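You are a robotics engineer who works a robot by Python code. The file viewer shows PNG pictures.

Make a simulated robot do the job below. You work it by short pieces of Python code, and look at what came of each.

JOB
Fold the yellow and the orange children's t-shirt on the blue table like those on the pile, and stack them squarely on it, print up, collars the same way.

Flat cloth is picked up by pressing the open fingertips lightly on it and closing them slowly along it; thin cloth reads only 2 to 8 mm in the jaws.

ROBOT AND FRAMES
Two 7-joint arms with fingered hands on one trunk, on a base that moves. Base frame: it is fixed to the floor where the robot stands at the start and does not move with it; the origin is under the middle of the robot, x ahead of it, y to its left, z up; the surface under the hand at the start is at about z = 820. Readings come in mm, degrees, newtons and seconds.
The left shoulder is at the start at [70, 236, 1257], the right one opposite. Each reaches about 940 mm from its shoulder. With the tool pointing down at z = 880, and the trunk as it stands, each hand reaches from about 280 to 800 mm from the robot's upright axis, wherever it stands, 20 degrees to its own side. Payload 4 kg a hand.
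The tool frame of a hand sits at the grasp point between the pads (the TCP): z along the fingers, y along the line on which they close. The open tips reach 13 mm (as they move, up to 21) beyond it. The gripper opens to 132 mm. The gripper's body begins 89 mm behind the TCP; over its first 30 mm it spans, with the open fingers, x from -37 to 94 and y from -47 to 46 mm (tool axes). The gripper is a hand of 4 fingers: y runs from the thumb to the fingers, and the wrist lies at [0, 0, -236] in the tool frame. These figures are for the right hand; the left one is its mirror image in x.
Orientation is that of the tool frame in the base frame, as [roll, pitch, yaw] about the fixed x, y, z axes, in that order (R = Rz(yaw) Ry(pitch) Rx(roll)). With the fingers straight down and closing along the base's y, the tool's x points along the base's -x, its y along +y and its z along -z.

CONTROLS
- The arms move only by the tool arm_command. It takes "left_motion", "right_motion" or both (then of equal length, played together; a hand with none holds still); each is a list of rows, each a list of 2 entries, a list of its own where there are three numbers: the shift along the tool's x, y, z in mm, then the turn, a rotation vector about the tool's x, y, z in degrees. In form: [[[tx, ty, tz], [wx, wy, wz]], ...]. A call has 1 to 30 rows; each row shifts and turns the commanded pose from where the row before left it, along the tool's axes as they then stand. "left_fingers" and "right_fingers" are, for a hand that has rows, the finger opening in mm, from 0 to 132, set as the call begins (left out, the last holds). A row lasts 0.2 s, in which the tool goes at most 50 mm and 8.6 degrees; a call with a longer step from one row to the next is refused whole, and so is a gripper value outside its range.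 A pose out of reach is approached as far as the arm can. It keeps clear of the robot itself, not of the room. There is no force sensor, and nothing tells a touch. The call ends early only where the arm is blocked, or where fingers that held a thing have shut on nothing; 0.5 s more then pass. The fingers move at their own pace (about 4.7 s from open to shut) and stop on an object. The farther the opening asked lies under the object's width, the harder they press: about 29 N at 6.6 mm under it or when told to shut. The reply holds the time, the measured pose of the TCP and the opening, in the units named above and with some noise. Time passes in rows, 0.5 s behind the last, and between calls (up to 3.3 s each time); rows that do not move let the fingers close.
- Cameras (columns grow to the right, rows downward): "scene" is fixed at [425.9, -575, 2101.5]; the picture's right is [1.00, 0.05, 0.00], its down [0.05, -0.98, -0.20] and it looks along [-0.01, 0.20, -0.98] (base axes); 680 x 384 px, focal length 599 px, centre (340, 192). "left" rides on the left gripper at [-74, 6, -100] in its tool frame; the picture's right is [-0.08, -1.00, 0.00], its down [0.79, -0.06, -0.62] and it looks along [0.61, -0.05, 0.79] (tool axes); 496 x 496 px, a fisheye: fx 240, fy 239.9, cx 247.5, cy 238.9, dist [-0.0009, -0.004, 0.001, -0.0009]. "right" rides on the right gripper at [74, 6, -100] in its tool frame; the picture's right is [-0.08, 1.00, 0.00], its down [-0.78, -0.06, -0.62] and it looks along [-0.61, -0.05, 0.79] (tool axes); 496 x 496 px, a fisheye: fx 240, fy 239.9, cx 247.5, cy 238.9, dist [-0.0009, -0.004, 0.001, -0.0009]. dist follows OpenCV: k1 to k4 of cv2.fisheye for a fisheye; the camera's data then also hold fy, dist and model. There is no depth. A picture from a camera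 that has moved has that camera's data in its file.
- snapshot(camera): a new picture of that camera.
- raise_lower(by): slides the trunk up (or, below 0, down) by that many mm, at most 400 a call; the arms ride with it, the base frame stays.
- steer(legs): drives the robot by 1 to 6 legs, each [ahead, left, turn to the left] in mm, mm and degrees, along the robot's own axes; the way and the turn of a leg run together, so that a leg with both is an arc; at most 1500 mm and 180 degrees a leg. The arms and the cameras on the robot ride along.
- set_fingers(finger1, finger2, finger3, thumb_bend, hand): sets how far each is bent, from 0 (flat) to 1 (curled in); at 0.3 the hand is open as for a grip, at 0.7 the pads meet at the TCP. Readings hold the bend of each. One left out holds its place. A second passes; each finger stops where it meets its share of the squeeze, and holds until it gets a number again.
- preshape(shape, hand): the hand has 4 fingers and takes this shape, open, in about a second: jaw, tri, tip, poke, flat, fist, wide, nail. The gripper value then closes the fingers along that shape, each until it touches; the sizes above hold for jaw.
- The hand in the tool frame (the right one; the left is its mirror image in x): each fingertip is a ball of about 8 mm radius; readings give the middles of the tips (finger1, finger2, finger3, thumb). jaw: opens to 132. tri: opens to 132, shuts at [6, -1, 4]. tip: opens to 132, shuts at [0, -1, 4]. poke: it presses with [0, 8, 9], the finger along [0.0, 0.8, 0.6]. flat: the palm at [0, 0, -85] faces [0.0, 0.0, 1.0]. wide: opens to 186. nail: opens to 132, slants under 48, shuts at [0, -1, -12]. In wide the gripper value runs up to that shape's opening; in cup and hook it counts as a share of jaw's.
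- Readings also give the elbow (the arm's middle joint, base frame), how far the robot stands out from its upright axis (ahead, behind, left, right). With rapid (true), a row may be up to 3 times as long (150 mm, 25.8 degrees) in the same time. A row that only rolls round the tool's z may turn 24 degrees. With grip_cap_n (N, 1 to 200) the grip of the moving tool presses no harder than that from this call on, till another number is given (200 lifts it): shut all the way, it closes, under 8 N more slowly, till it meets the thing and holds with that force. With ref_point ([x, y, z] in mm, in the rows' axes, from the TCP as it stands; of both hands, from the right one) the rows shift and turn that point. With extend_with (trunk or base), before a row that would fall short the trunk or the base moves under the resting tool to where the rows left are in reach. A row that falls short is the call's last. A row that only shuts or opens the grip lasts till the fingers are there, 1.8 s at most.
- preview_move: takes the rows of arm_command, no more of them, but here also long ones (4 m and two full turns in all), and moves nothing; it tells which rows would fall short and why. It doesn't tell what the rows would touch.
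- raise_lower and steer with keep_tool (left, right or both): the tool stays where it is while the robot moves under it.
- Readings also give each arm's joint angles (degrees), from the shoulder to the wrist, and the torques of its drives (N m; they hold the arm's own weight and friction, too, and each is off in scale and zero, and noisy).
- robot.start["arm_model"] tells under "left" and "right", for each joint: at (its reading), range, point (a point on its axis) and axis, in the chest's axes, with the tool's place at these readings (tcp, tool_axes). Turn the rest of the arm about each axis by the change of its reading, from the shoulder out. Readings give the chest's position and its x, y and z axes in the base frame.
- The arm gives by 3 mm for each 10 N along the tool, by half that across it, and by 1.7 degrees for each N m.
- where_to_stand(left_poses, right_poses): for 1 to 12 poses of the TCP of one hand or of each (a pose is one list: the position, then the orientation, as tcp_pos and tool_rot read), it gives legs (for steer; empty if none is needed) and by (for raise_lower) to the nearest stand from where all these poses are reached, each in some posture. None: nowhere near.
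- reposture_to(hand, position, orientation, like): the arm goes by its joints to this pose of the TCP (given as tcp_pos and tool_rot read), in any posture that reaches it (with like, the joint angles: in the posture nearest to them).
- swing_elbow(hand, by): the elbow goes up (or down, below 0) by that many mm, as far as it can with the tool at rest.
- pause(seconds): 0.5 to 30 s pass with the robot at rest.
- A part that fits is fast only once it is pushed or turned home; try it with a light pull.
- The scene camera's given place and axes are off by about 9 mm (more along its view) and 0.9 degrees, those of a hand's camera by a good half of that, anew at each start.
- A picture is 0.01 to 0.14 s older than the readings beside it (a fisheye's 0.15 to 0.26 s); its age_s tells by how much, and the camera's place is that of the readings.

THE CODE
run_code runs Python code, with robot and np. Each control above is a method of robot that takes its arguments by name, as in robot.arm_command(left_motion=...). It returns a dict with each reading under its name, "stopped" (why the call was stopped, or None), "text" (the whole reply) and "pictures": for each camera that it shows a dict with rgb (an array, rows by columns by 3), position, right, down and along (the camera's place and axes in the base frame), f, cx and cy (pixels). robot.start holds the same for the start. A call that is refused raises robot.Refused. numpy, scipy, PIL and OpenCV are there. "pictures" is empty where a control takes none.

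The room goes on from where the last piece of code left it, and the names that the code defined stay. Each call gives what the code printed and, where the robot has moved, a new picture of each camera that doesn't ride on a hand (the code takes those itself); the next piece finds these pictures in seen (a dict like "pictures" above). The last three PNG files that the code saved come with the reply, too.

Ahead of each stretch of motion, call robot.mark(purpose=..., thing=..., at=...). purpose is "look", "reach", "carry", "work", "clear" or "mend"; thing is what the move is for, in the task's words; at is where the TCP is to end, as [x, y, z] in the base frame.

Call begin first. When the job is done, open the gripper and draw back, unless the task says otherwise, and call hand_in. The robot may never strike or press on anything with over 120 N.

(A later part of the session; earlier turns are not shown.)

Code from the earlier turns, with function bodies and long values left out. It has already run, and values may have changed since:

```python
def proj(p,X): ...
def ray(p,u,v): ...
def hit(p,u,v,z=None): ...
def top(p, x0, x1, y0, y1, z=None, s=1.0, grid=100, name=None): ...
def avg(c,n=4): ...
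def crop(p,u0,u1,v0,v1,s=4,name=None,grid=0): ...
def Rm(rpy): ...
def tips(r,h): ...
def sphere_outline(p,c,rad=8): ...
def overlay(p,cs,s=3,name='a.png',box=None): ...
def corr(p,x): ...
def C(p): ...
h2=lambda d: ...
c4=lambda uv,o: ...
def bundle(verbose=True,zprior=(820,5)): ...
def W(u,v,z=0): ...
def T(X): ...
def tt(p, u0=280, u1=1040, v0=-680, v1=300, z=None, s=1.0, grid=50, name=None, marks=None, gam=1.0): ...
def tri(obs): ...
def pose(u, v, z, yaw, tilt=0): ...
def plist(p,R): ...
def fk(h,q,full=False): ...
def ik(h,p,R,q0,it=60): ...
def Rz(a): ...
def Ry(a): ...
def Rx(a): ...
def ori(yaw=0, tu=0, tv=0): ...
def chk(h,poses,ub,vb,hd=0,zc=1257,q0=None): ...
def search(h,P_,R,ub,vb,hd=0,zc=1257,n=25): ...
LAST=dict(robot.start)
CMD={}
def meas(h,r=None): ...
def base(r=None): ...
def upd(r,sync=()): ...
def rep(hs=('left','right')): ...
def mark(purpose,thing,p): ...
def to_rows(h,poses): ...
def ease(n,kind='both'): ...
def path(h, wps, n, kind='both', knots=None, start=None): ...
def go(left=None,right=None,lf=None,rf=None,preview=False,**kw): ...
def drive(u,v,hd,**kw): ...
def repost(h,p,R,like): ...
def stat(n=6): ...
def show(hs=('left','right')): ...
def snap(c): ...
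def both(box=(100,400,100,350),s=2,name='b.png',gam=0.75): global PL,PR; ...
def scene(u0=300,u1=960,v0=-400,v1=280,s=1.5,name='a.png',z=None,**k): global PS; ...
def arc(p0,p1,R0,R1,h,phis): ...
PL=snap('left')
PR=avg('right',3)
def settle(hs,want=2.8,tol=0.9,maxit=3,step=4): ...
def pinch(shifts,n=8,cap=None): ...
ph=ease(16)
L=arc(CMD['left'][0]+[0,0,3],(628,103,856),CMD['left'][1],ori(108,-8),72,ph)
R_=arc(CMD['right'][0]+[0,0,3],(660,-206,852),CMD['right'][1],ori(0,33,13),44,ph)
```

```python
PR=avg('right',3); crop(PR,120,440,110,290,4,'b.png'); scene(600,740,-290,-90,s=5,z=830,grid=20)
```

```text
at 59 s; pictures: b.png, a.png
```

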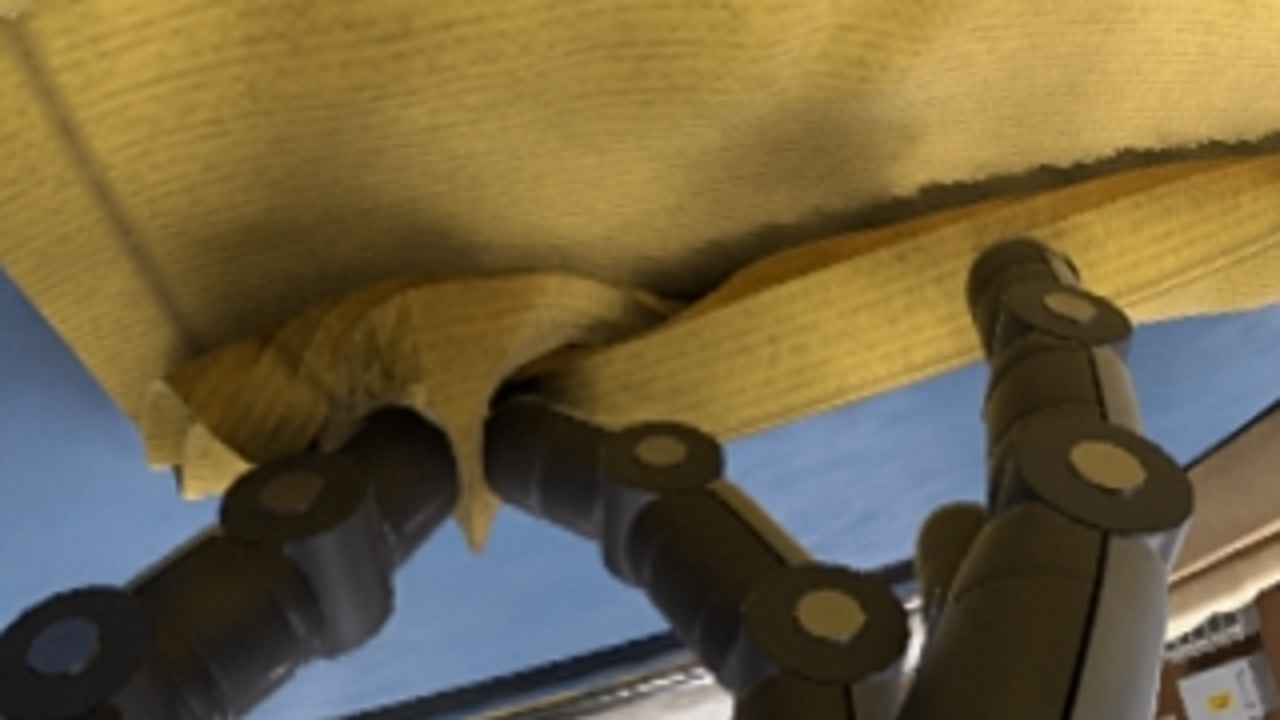

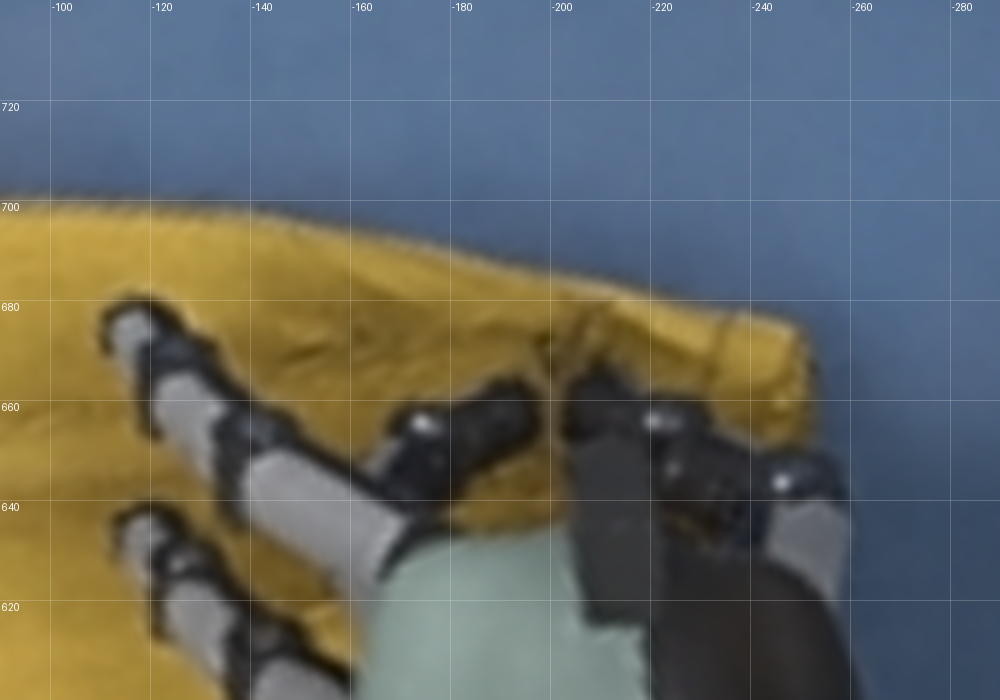

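```python
mark('clear','yellow t-shirt',(560,100,930))
kn=np.array([0,.2,.45,.7,1])
go(path('left',[((622,102,851),None)],5),path('right',[((676,-208,852),None),((680,-210,846),None)],5))
L=path('left',[((620,102,851),None),((598,99,854),None),((570,96,868),None),((560,110,935),ori(90,0))],16,knots=kn,kind='lin')
R_=path('right',[((678,-211,845),None),((655,-213,844),ori(0,28,8)),((620,-215,850),ori(0,22,6)),((600,-225,925),ori(0,5,0))],16,knots=kn,kind='lin')
go(L,R_,lf=40,rf=40); show(); both((0,496,0,400),1); scene()
tt(PR,490,740,-290,40,s=3,z=828,grid=20,name='c.png',gam=0.9)
```

```text
left z 935.0 err [0.3 0.9 0.3] w 40.9 tq [16.18, -3.32, 9.99, 0.66, -0.31, 0.1, -0.08] tips [[103.2, -12.0], [27.4, 5.3], [101.7, -11.9], [-30.1, 3.8]]
right z 925.0 err [0.2 0.5 0.3] w 40.0 tq [18.73, 0.71, 7.12, -1.06, 0.11, -0.2, -0.03] tips [[95.7, -5.7], [28.6, 5.5], [103.1, -12.0], [-29.5, 2.6]]
at 66 s; pictures: scene, b.png, a.png, c.png
```

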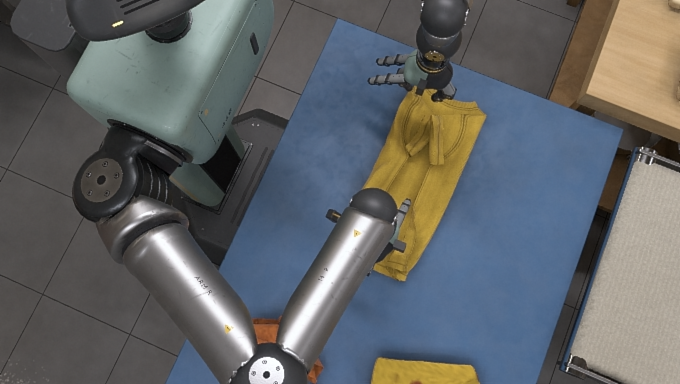

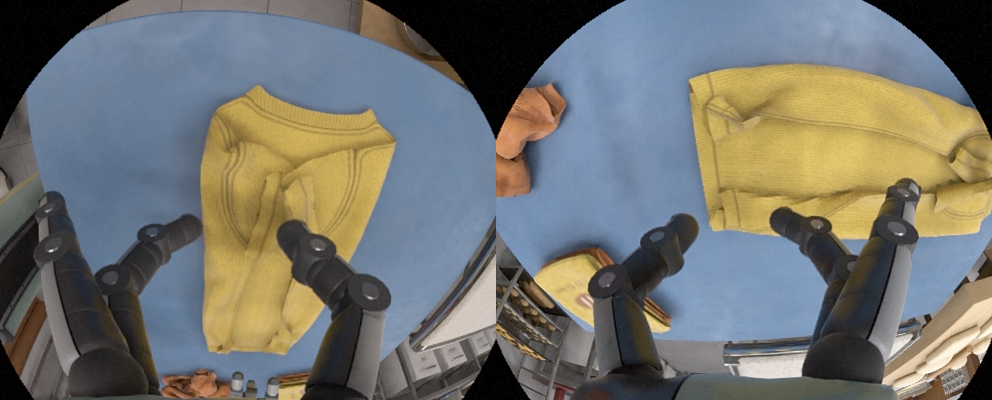

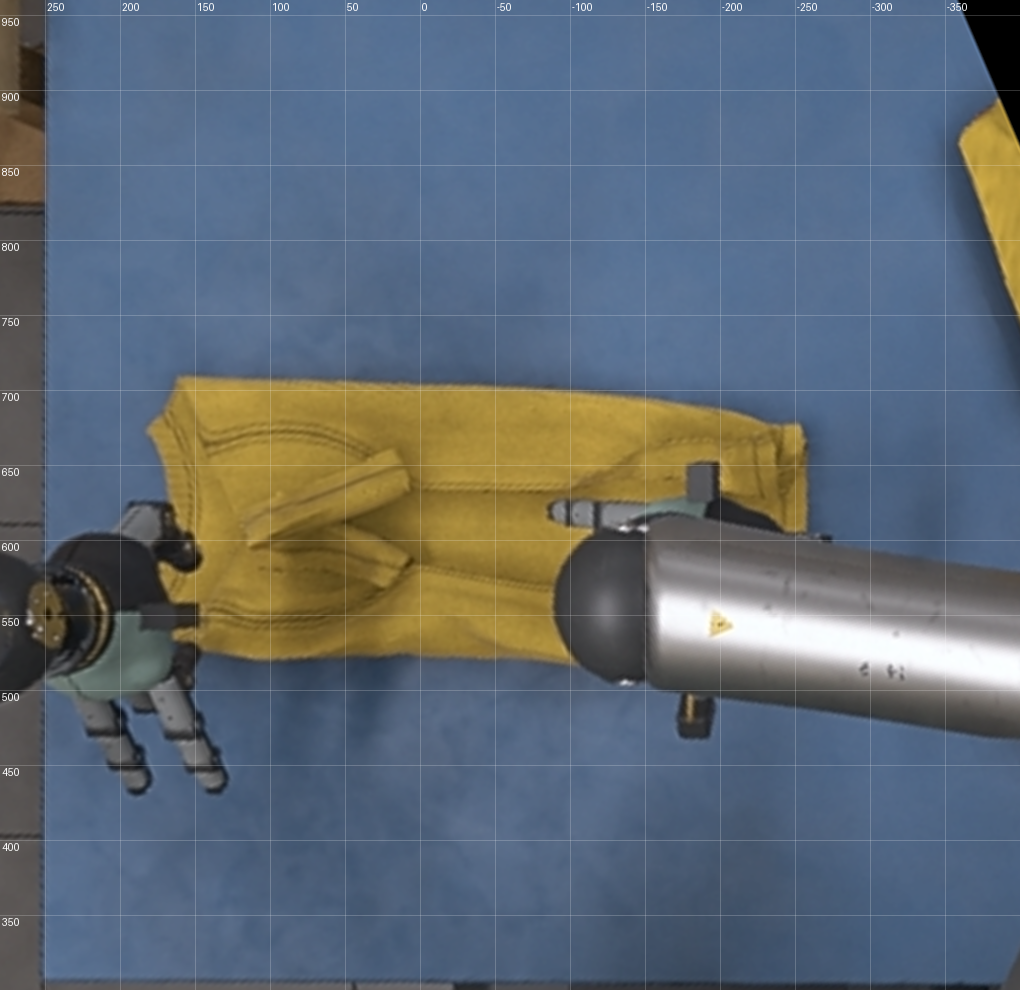

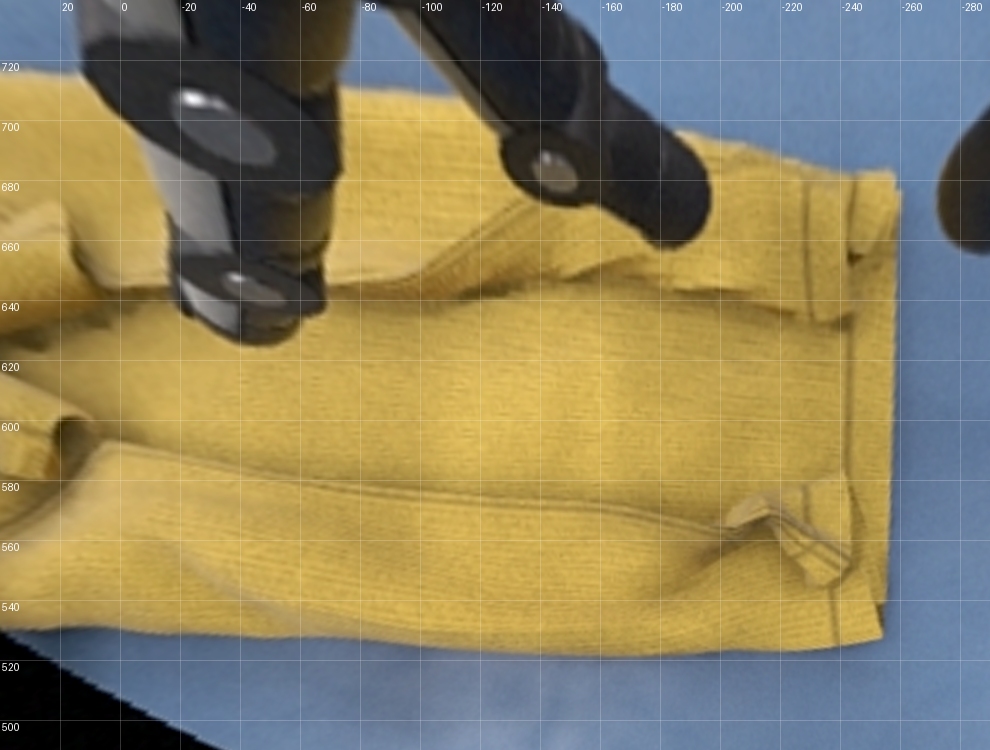

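```python
def segd(a0,a1,b0,b1):
    t=np.linspace(0,1,15)[:,None]; A=a0+(a1-a0)*t; B=b0+(b1-b0)*t
    return np.min(np.linalg.norm(A[:,None]-B[None],axis=2))
def pair(Lp,Rp,b=None,zc=None):
    ub,vb,hd=b or base(); zc=zc or LAST['chest position'][2]
    ql,qr=LAST['left_joint angles'],LAST['right_joint angles']
    for (pl,Rl),(pr,Rr) in zip(Lp,Rp):
        ol=chk('left',[(pl,Rl)],ub,vb,hd,zc,ql)[0]; or_=chk('right',[(pr,Rr)],ub,vb,hd,zc,qr)[0]; ql,qr=ol[0],or_[0]
        a=fk('left',ql,True); c=fk('right',qr,True)
        A=[a[2][3],a[2][4],a[2][5],a[0]]; B=[c[2][3],c[2][4],c[2][5],c[0]]
        d=min(segd(A[i],A[i+1],B[j],B[j+1]) for i in range(3) for j in range(3))
        print('L',ol[:4],'R',or_[:4],'gap',round(d))
pair([((695,131,835),ori(0)),((695,0,960),ori(0,0,5)),((695,-165,855),ori(0,0,18)),((695,-70,840),ori(0))],[((535,128,838),ori(0)),((535,0,960),ori(0,0,5)),((535,-165,855),ori(0,0,18)),((535,-70,840),ori(0))])
L=path('left',[((680,128,900),ori(20)),((695,131,865),ori(0)),((695,131,835),ori(0))],18)
R_=path('right',[((545,30,920),ori(0)),((535,128,872),ori(0)),((535,128,838),ori(0))],18)
go(L,R_,preview=True); print(max(np.linalg.norm(r[1]) for r in to_rows('left',L)),max(np.linalg.norm(r[0]) for r in to_rows('right',R_)))
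```

```text
L ([93, 38, -115, 93, -67, 1, -124], 0, 0, 17) R ([83, -23, -105, 64, -77, 0, 93], 50, 5, 0) gap 118
L ([112, 15, -121, 94, -69, 19, -104], 0, 0, 15) R ([109, -2, -106, 108, -64, 12, 110], 0, 0, 20) gap 137
L ([91, -23, -128, 43, -82, 22, -111], 41, 4, 0) R ([82, 40, -103, 125, -60, -12, 80], 0, 0, 19) gap 134
L ([93, 9, -114, 82, -67, 6, -106], 0, 0, 17) R ([93, 3, -113, 107, -67, -3, 103], 0, 0, 17) gap 132
right hand would fall short: row 14, 15, 18 (row 14: joint 2, 5 at its end (1 is at the shoulder); short by 9.0 mm and 0.0 degrees; no clear posture reaches the last pose from here; it does with the base 71.0 mm ahead and 71.0 to the left; it does with the tool turned by [28.0, -11.0, 0.0] degrees about the base axes; with extend_with the robot looks for a place from which the rows are in reach)
left fingertips at the last pose, as now bent (base frame): [[755.0, -33.0, 847.0], [707.0, -96.0, 830.0], [711.0, -18.0, 847.0], [686.0, -150.0, 831.0]]
right fingertips at the last pose, as now bent (base frame): [[558.0, 31.0, 844.0], [556.0, -41.0, 833.0], [604.0, 21.0, 850.0], [535.0, -96.0, 835.0]]
7.398 33.03710190074184
at 66 s; pictures: scene
```

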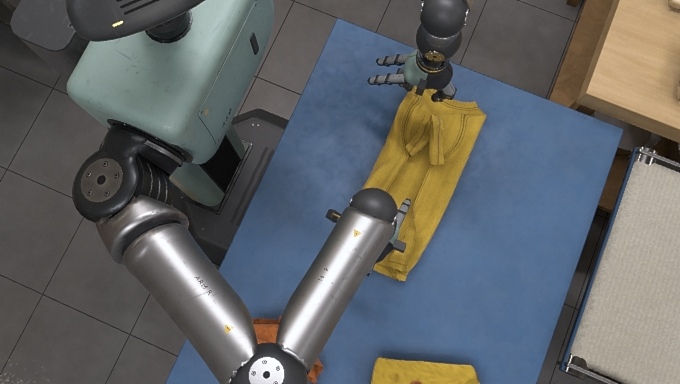

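```python
Lp=[((695,131,835),ori(0)),((695,0,960),ori(0,0,5)),((695,-165,855),ori(0,5,12)),((695,-70,840),ori(0))]
Rp=[((535,128,838),ori(0,10)),((535,0,960),ori(0,5,5)),((535,-165,855),ori(0,5,12)),((535,-70,840),ori(0,5))]
def score(Lp,Rp,ub,vb,hd,zc=1257,ql=None,qr=None):
    a=chk('left',Lp,ub,vb,hd,zc,ql or LAST['left_joint angles']) if Lp else []; b=chk('right',Rp,ub,vb,hd,zc,qr or LAST['right_joint angles']) if Rp else []
    return [o[3]-o[1] for o in a],[o[3]-o[1] for o in b]
for ub,vb,hd in [(160,-60,0),(160,-20,0),(160,20,-10),(160,60,-20),(160,100,-25),(180,-40,0),(160,-60,5),(160,-100,10)]:
    print(ub,vb,hd,score(Lp,Rp,ub,vb,hd))
```

```text
160 -60 0 ([17, 15, -25, 17], [0, 20, 14, 17])
160 -20 0 ([18, 15, -115, 16], [6, 20, 13, 16])
160 20 -10 ([16, 15, -51, 16], [3, 21, 20, 17])
160 60 -20 ([15, 14, 3, 16], [1, 21, 22, 18])
160 100 -25 ([14, 13, 2, 16], [3, 21, 22, 18])
180 -40 0 ([17, 16, -45, 17], [2, 20, 10, 16])
160 -60 5 ([18, 16, -101, 16], [5, 20, 10, 16])
160 -100 10 ([19, 16, -91, 16], [4, 19, 9, 16])
at 66 s; pictures: none, as the robot has not moved
```

```python
def orl(yaw,lean=0,roll=0):
    # yaw as in ori; lean about the closing axis (fingers toward the hand's -x, i.e. +u at yaw 0); roll: fingers toward +y
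    return Rz(yaw)@ori(0,lean,roll)
ub,vb,hd=base()
for zc in (1257,1200):
  for yaw,lean in [(0,20),(0,28),(15,25),(25,25),(35,25)]:
    print(zc,yaw,lean,chk('right',[((537,126,838),orl(yaw,lean))],ub,vb,hd,zc,LAST['right_joint angles']))
  for tu,tv in [(0,0),(0,10),(15,10),(20,15),(0,-10)]:
    print(zc,'L',tu,tv,chk('left',[((695,-160,855),ori(0,tu,tv))],ub,vb,hd,zc,LAST['left_joint angles']))
```

```text
1257 0 20 [([78, -23, -104, 75, -84, -27, 106], 63, 6, 0, [525, -173, 1188])]
1257 0 28 [([79, -23, -108, 77, -84, -33, 114], 86, 10, 0, [525, -174, 1188])]
1257 15 25 [([78, -23, -105, 83, -81, -35, 94], 24, 2, 0, [525, -173, 1186])]
1257 25 25 [([80, -22, -106, 88, -75, -34, 84], 0, 0, 1, [530, -181, 1195])]
1257 35 25 [([78, -17, -104, 91, -71, -35, 70], 0, 0, 6, [540, -206, 1184])]
1257 L 0 0 [([94, -5, -115, 71, -67, 12, -103], 0, 0, 17, [570, 77, 1268])]
1257 L 0 10 [([95, -16, -122, 59, -74, 18, -104], 0, 0, 7, [553, 12, 1268])]
1257 L 15 10 [([95, -12, -117, 76, -73, -4, -91], 0, 0, 11, [561, 37, 1271])]
1257 L 20 15 [([94, -17, -119, 74, -77, -7, -88], 0, 0, 6, [551, 8, 1267])]
1257 L 0 -10 [([91, 5, -110, 79, -61, 7, -105], 0, 0, 23, [576, 137, 1253])]
1200 0 20 [([92, -23, -103, 81, -83, -15, 112], 68, 7, 0, [533, -173, 1204])]
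1200 0 28 [([92, -23, -106, 84, -84, -22, 119], 87, 10, 0, [533, -174, 1203])]
1200 15 25 [([92, -23, -104, 89, -80, -23, 102], 35, 4, 0, [533, -173, 1203])]
1200 25 25 [([94, -23, -106, 94, -73, -22, 92], 4, 0, 0, [533, -173, 1214])]
1200 35 25 [([93, -19, -105, 97, -69, -24, 79], 0, 0, 4, [543, -194, 1208])]
1200 L 0 0 [([102, -4, -116, 75, -67, 18, -99], 0, 0, 17, [566, 80, 1260])]
1200 L 0 10 [([104, -15, -123, 65, -72, 25, -101], 0, 0, 8, [549, 16, 1262])]
1200 L 15 10 [([104, -12, -118, 81, -72, 4, -88], 0, 0, 11, [554, 37, 1270])]
1200 L 20 15 [([105, -17, -120, 80, -76, 2, -85], 0, 0, 6, [544, 8, 1268])]
1200 L 0 -10 [([99, 6, -110, 83, -62, 13, -101], 0, 0, 22, [573, 141, 1242])]
at 66 s; pictures: none, as the robot has not moved
```

```python
mark('reach','yellow t-shirt',(695,131,835))
drive(165,-25,0); rep()
L=path('left',[((670,135,905),ori(25)),((696,131,868),ori(0)),((696,131,836),ori(0))],18)
R_=path('right',[((545,30,915),ori(0,8)),((534,128,872),ori(0,8)),((534,128,839),ori(0,8))],18)
go(L,R_,preview=True)
```

```text
t 67.2 base [162.  -24.8  -0.2] chest z 1256.4
left [564.2 192.5 935. ] err [0. 0. 0.] rot err [0. 0. 0.] w 40.9 bend [0.0, 0.58, 0.01, 0.58] 
   tips [[-22.4, 103.2, -12.0], [0.1, 27.4, 5.3], [22.9, 101.7, -11.9], [-0.3, -30.1, 3.8]] 
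   q [110.2, 47.3, -116.2, 130.8, -72.9, 3.0, -8.9] tq [16.46, -3.17, 9.69, 0.78, -0.15, 0.15, -0.29]
right [ 606.  -142.3  925.4] err [0. 0. 0.] rot err [0. 0. 0.] w 40.0 bend [0.07, 0.58, 0.01, 0.58] 
   tips [[23.4, 95.7, -5.7], [0.4, 28.6, 5.5], [-23.3, 103.1, -12.0], [0.3, -29.5, 2.6]] 
   q [104.4, 30.8, -110.8, 122.3, -72.2, -1.9, 89.6] tq [19.21, 0.65, 7.15, -1.24, 0.05, -0.15, -0.09]
every row is in reach
left fingertips at the last pose, as now bent (base frame): [[755.0, -35.0, 848.0], [707.0, -97.0, 831.0], [712.0, -20.0, 848.0], [687.0, -151.0, 832.0]]
right fingertips at the last pose, as now bent (base frame): [[556.0, 29.0, 842.0], [555.0, -43.0, 834.0], [600.0, 20.0, 854.0], [534.0, -97.0, 836.0]]
at 67 s; pictures: scene
```

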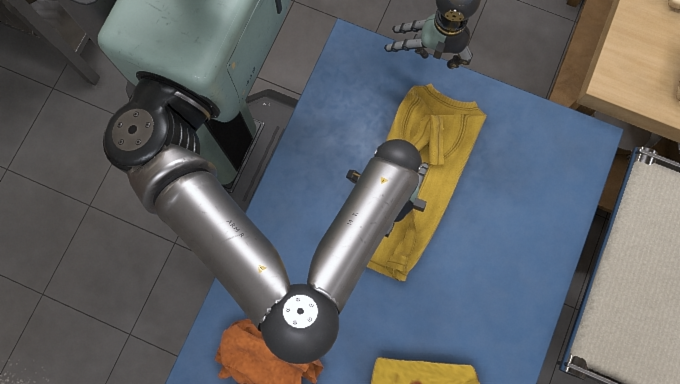

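```python
go(L,R_); show(); settle(['left','right']); both((60,440,60,400),2)
```

```text
left z 836.0 err [ 0.9 -0.6  0.5] w 40.9 tq [21.39, -0.91, 9.81, 0.59, -0.28, -0.01, -0.3] tips [[103.2, -12.0], [27.4, 5.3], [101.7, -11.9], [-30.1, 3.8]]
right z 839.0 err [ 0.4 -0.8  0.3] w 40.0 tq [17.72, 2.2, 7.62, -1.26, 0.03, -0.18, -0.14] tips [[95.7, -5.7], [28.6, 5.5], [103.1, -12.0], [-29.5, 2.6]]
left z 832.7 err [ 0.8 -1.1  1.9] w 40.5 tq [19.63, -0.48, 8.58, 0.21, -0.39, 0.03, -0.27] tips [[103.2, -12.0], [27.4, 5.3], [101.7, -11.9], [-28.9, 3.7]]
right z 835.5 err [ 0.3 -0.6  1.8] w 40.5 tq [15.63, 1.44, 6.67, -0.96, 0.35, 0.02, -0.08] tips [[95.7, -5.7], [28.6, 5.5], [103.1, -12.0], [-29.5, 2.6]]
left z 831.5 err [ 0.8 -1.6  2.7] w 40.5 tq [19.04, -0.52, 8.33, 0.36, -0.48, 0.06, -0.3] tips [[103.2, -12.0], [27.4, 5.3], [101.7, -11.9], [-28.9, 3.7]]
right z 834.2 err [ 0.2 -0.9  3.1] w 39.6 tq [14.64, 0.72, 5.93, -1.37, 0.62, 0.14, 0.0] tips [[95.7, -5.7], [28.6, 5.5], [103.1, -12.0], [-28.7, 4.8]]
at 73 s; pictures: scene, b.png
```

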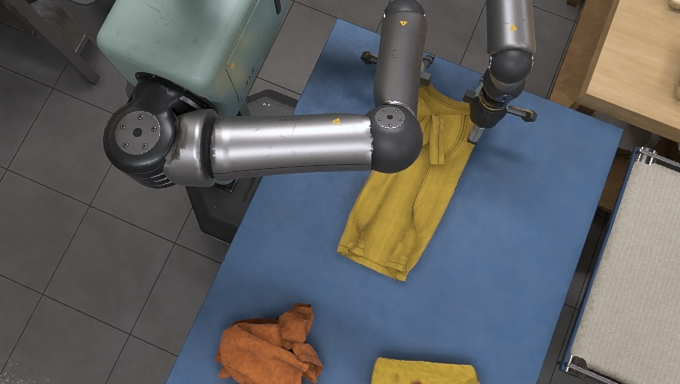

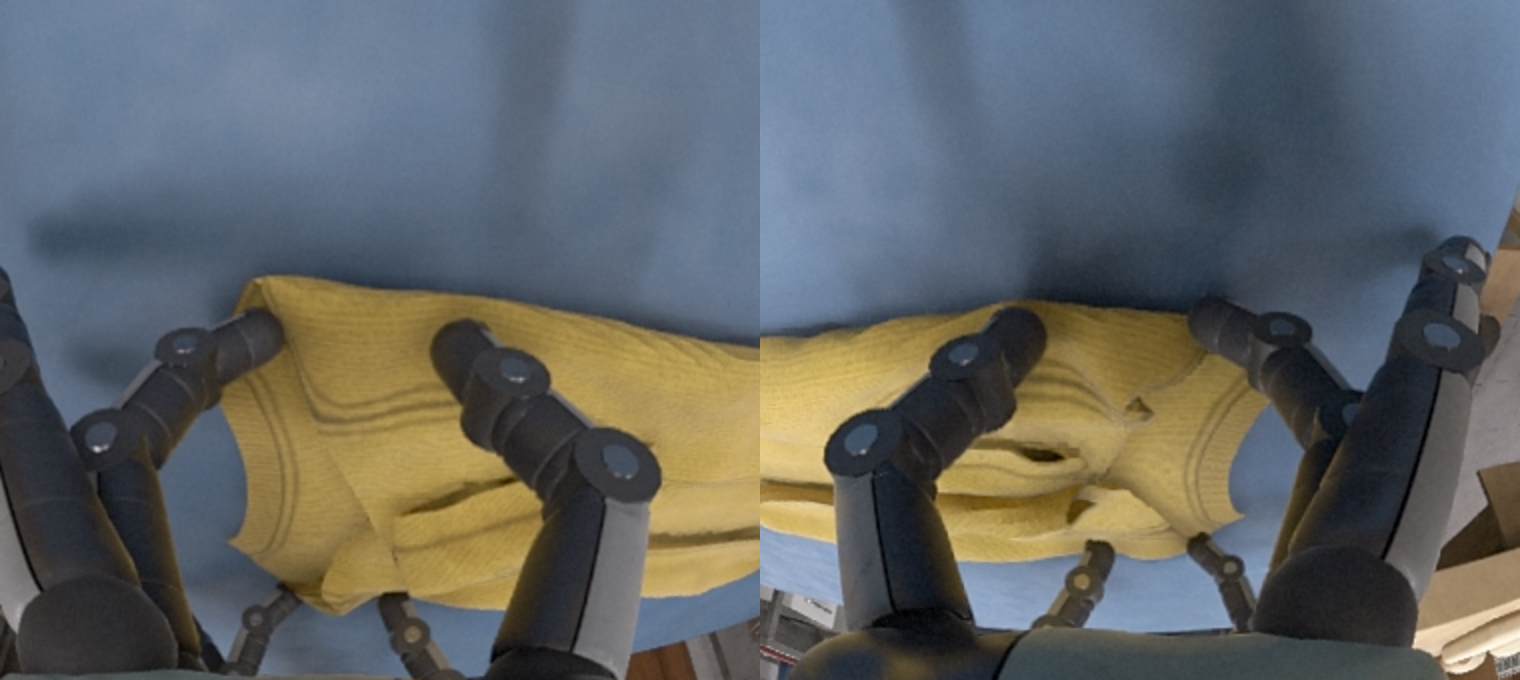

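```python
mark('work','yellow t-shirt',(696,-165,855))
pinch({'left':[0,-18,0],'right':[0,-18,0]}); both((60,440,60,400),2,'c.png')
```

```text
left z 831.5 err [ 0.5 -1.6  3.2] w 4.3 tq [18.84, -1.69, 8.55, 0.34, -0.26, -0.13, -0.27] tips [[100.8, -10.9], [9.9, 5.2], [100.7, -11.3], [-12.3, 3.2]]
right z 834.2 err [-0.1 -1.1  3.6] w 0.0 tq [14.0, 1.33, 5.64, -0.84, 0.65, 0.05, -0.05] tips [[100.8, -10.2], [6.0, 6.1], [101.7, -12.7], [-11.6, 3.5]]
at 75 s; pictures: scene, c.png
```

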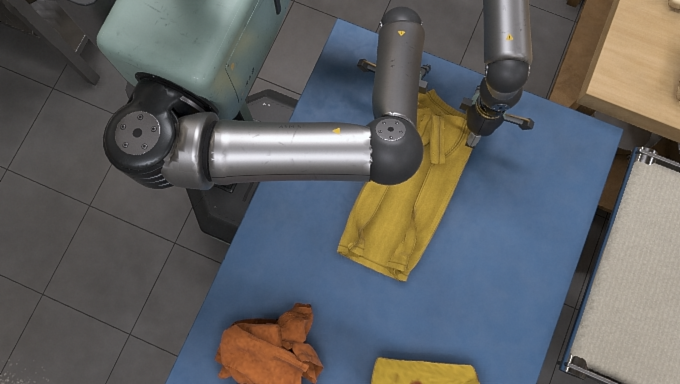

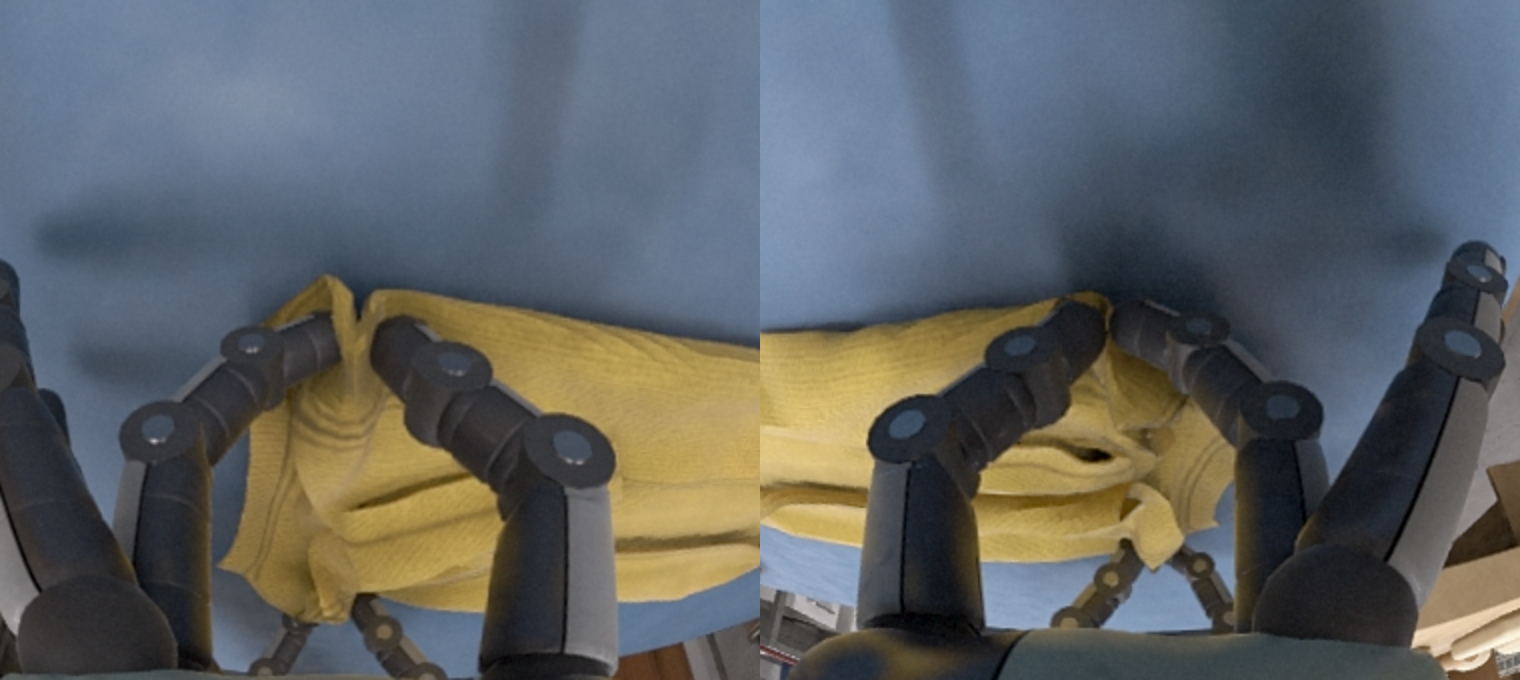

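```python
L=path('left',[((696,100,870),None),((696,35,920),ori(0,3,8))],9)
R_=path('right',[((533,97,873),None),((533,32,923),ori(0,6,8))],9)
go(L,R_); show(); both((60,440,60,400),2); scene()
```

```text
left z 920.0 err [ 0.6 -1.3  0.2] w 4.6 tq [21.13, 1.18, 9.65, -0.85, -0.41, -0.03, -0.19] tips [[85.8, 0.0], [8.9, 4.8], [78.0, 3.2], [-11.5, 2.1]]
right z 923.0 err [ 0.1 -1.   0.8] w 0.0 tq [17.31, 1.31, 7.3, -1.62, 0.27, -0.07, -0.09] tips [[77.3, 3.7], [6.0, 6.1], [77.6, 4.9], [-11.5, 3.0]]
at 78 s; pictures: scene, b.png, a.png
```

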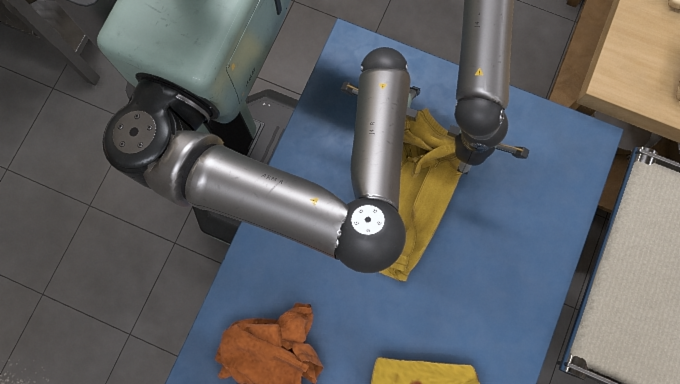

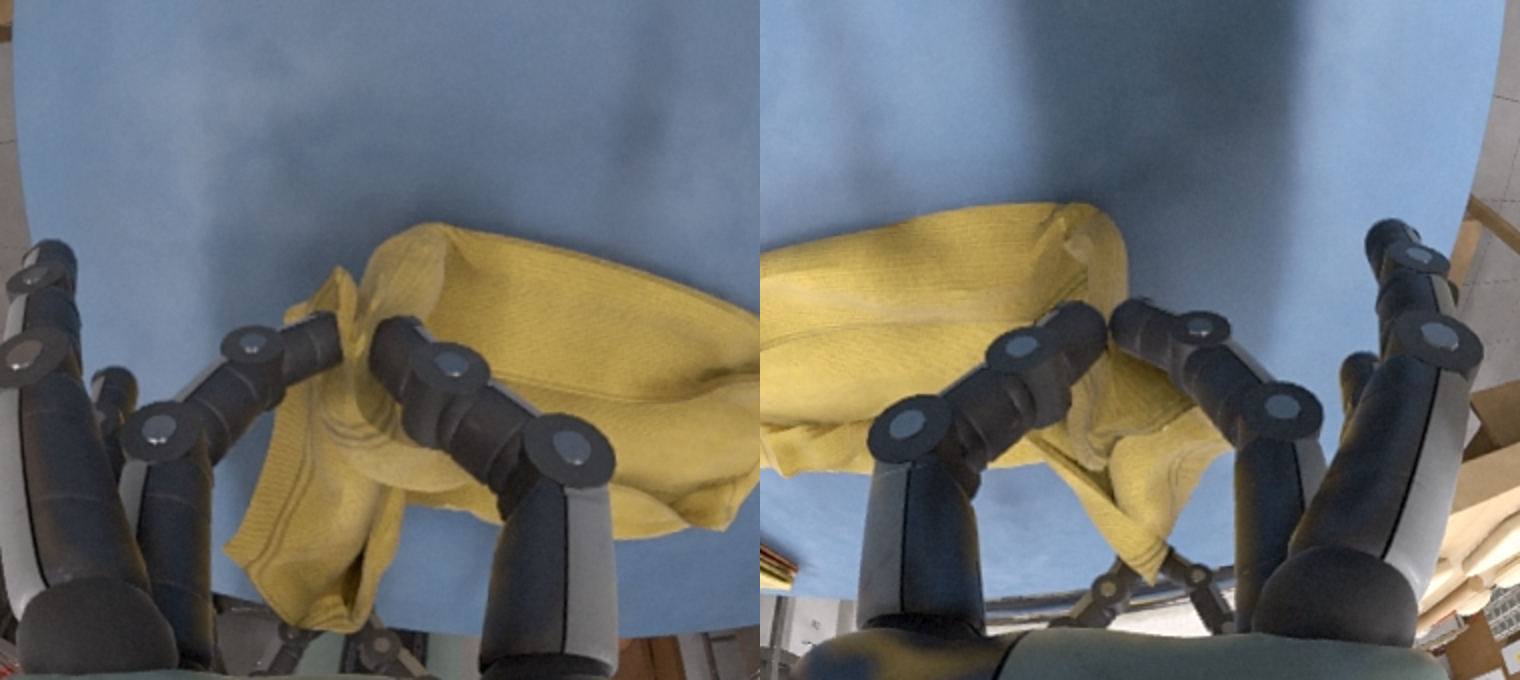

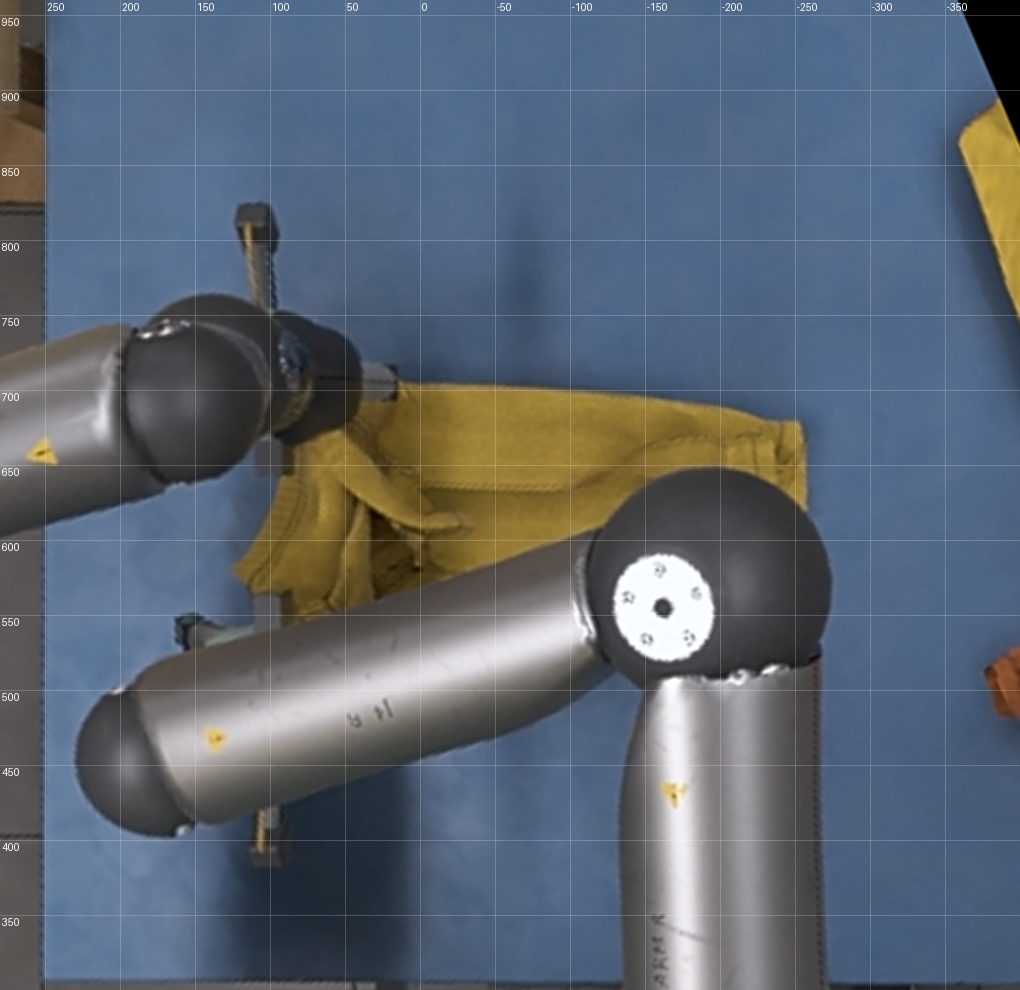

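```python
drive(162,-175,0); print(meas('left')[0],meas('right')[0],base())
L=path('left',[((694,-140,885),ori(0,3,18)),((692,-152,860),ori(0,3,22))],7)
R_=path('right',[((532,-143,888),ori(0,4,18)),((531,-155,863),ori(0,3,22))],7)
go(L,R_); show(); both((60,440,60,400),2); scene()
```

```text
[ 696.27387034 -116.68259288  920.        ] [ 532.92209437 -120.07335811  923.1       ] (np.float64(161.8357663986836), np.float64(-171.63378080713227), 0.10000000000000142)
left z 860.0 err [0.3 0.2 0.4] w 4.8 tq [22.06, 1.96, 8.26, -1.4, -0.96, -0.11, -0.12] tips [[85.8, 0.0], [10.3, 4.6], [78.0, 3.2], [-10.0, 2.1]]
right z 863.0 err [-0.5  1.2  0.4] w 0.0 tq [18.0, 0.16, 7.67, 1.34, 0.86, -0.16, -0.04] tips [[77.3, 3.7], [6.0, 6.1], [77.6, 4.9], [-11.0, 2.6]]
at 83 s; pictures: scene, b.png, a.png
```

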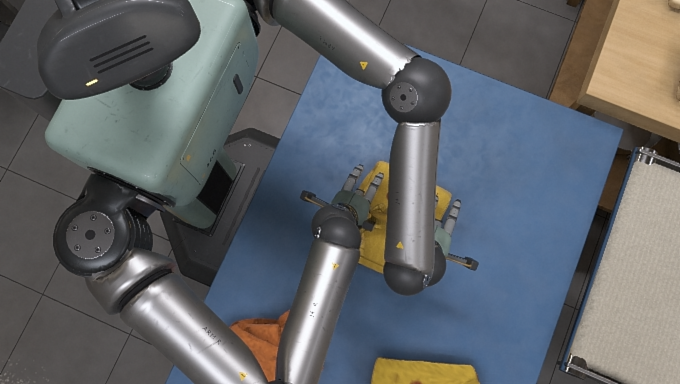

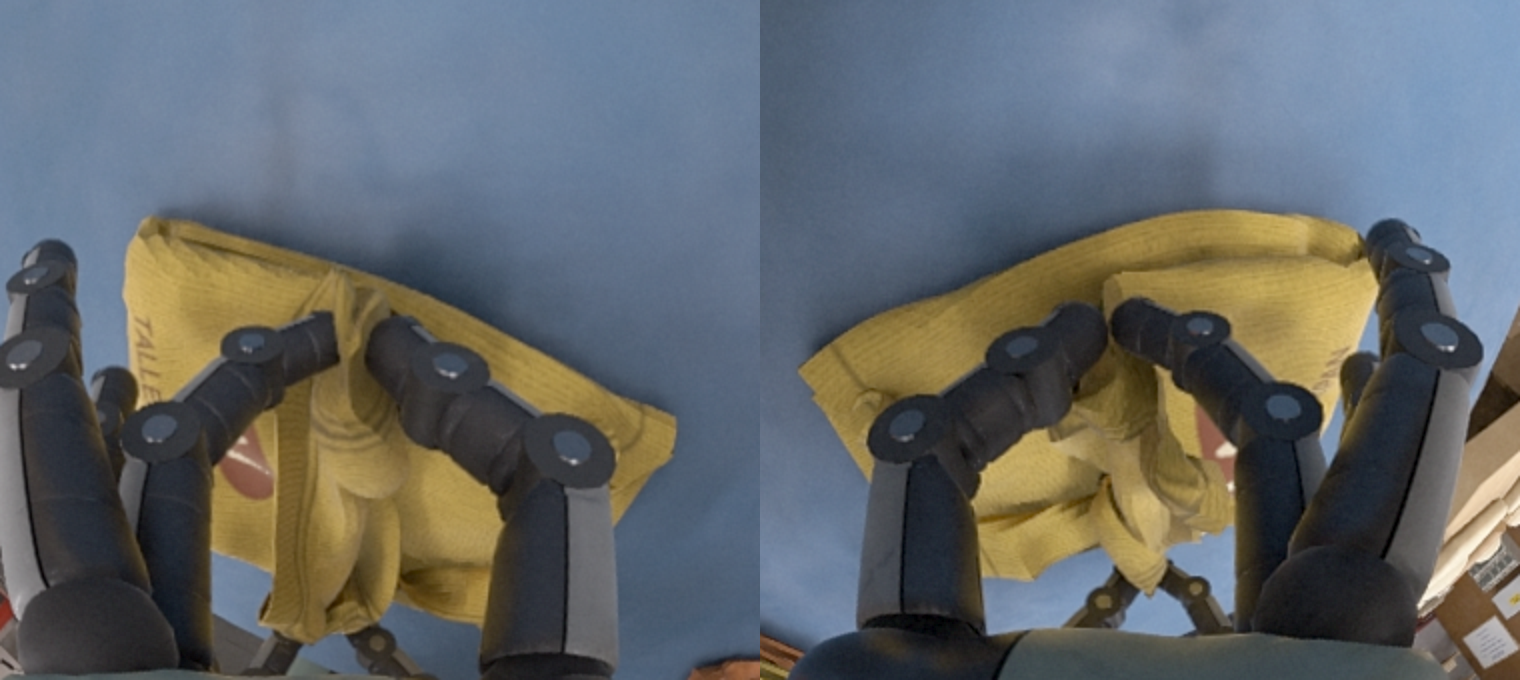

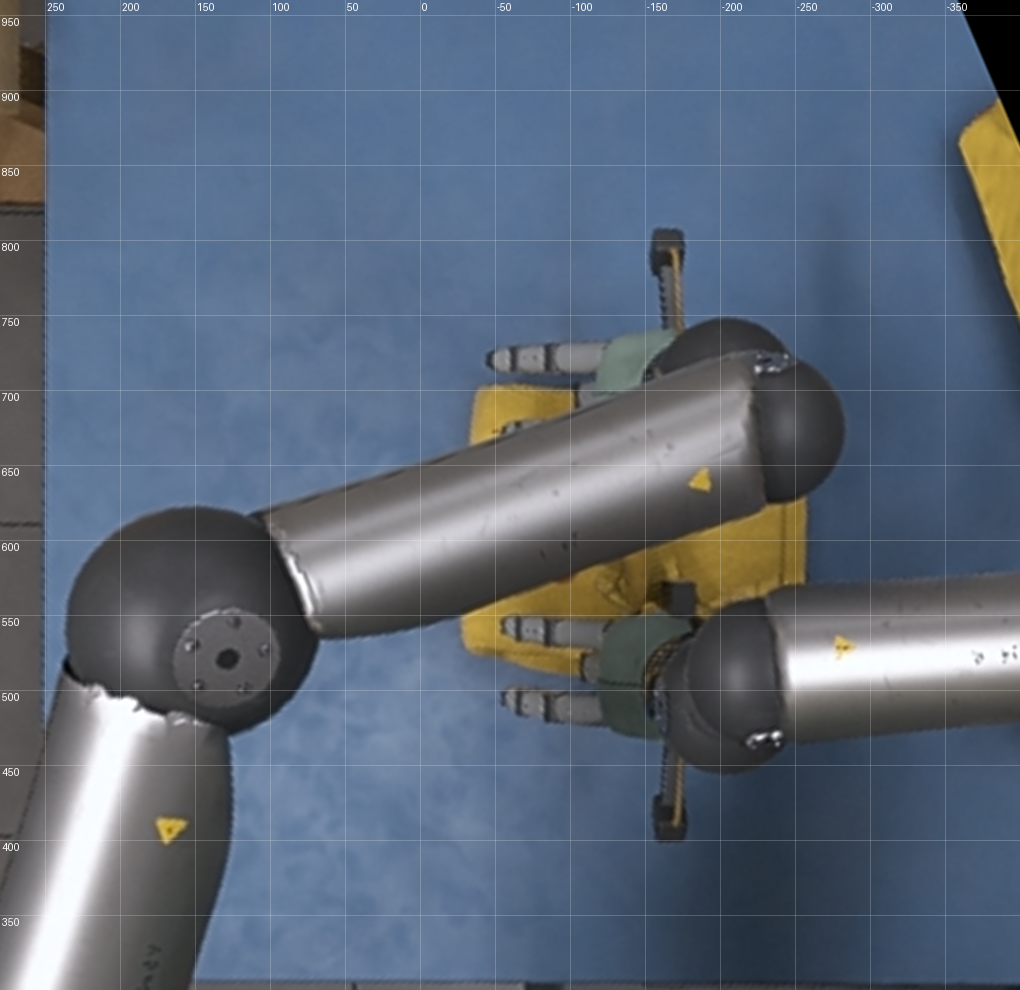

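```python
go(path('left',[((693,-174,853),ori(0,3,22))],5),path('right',[((526,-188,856),ori(0,3,22))],5)); show()
scene(name='c.png')
mark('clear','yellow t-shirt',(693,-160,930))
kn=np.array([0,.45,.7,1])
L=path('left',[((693,-192,856),None),((693,-205,875),ori(0,3,15)),((700,-175,935),ori(0,3,0))],14,knots=kn,kind='lin')
R_=path('right',[((526,-206,859),None),((526,-218,878),ori(0,3,15)),((520,-185,935),ori(0,3,0))],14,knots=kn,kind='lin')
go(L,R_,lf=50,rf=50); show(); both((60,440,60,400),2); scene()
```

```text
left z 853.0 err [-0.4  0.5  0.6] w 4.8 tq [22.44, 1.43, 7.66, -1.66, -0.86, -0.14, -0.19] tips [[85.8, 0.0], [10.3, 4.6], [78.0, 3.2], [-10.0, 2.1]]
right z 856.0 err [-0.2  1.4  0. ] w 0.0 tq [16.65, 0.22, 7.39, 1.35, 0.8, 0.11, -0.02] tips [[77.3, 3.7], [6.0, 6.1], [77.6, 4.9], [-11.0, 2.6]]
left z 935.0 err [-0.3  2.   0.4] w 50.4 tq [22.07, 0.89, 10.72, -0.71, -0.23, 0.05, -0.3] tips [[103.1, -11.9], [32.8, 4.5], [103.2, -12.8], [-34.9, 4.3]]
right z 935.0 err [-0.3  2.7 -0.1] w 50.5 tq [18.15, 2.27, 7.08, -1.52, -0.04, -0.04, -0.03] tips [[103.3, -12.0], [32.6, 4.5], [101.9, -12.4], [-34.9, 3.9]]
at 89 s; pictures: scene, c.png, b.png, a.png
```

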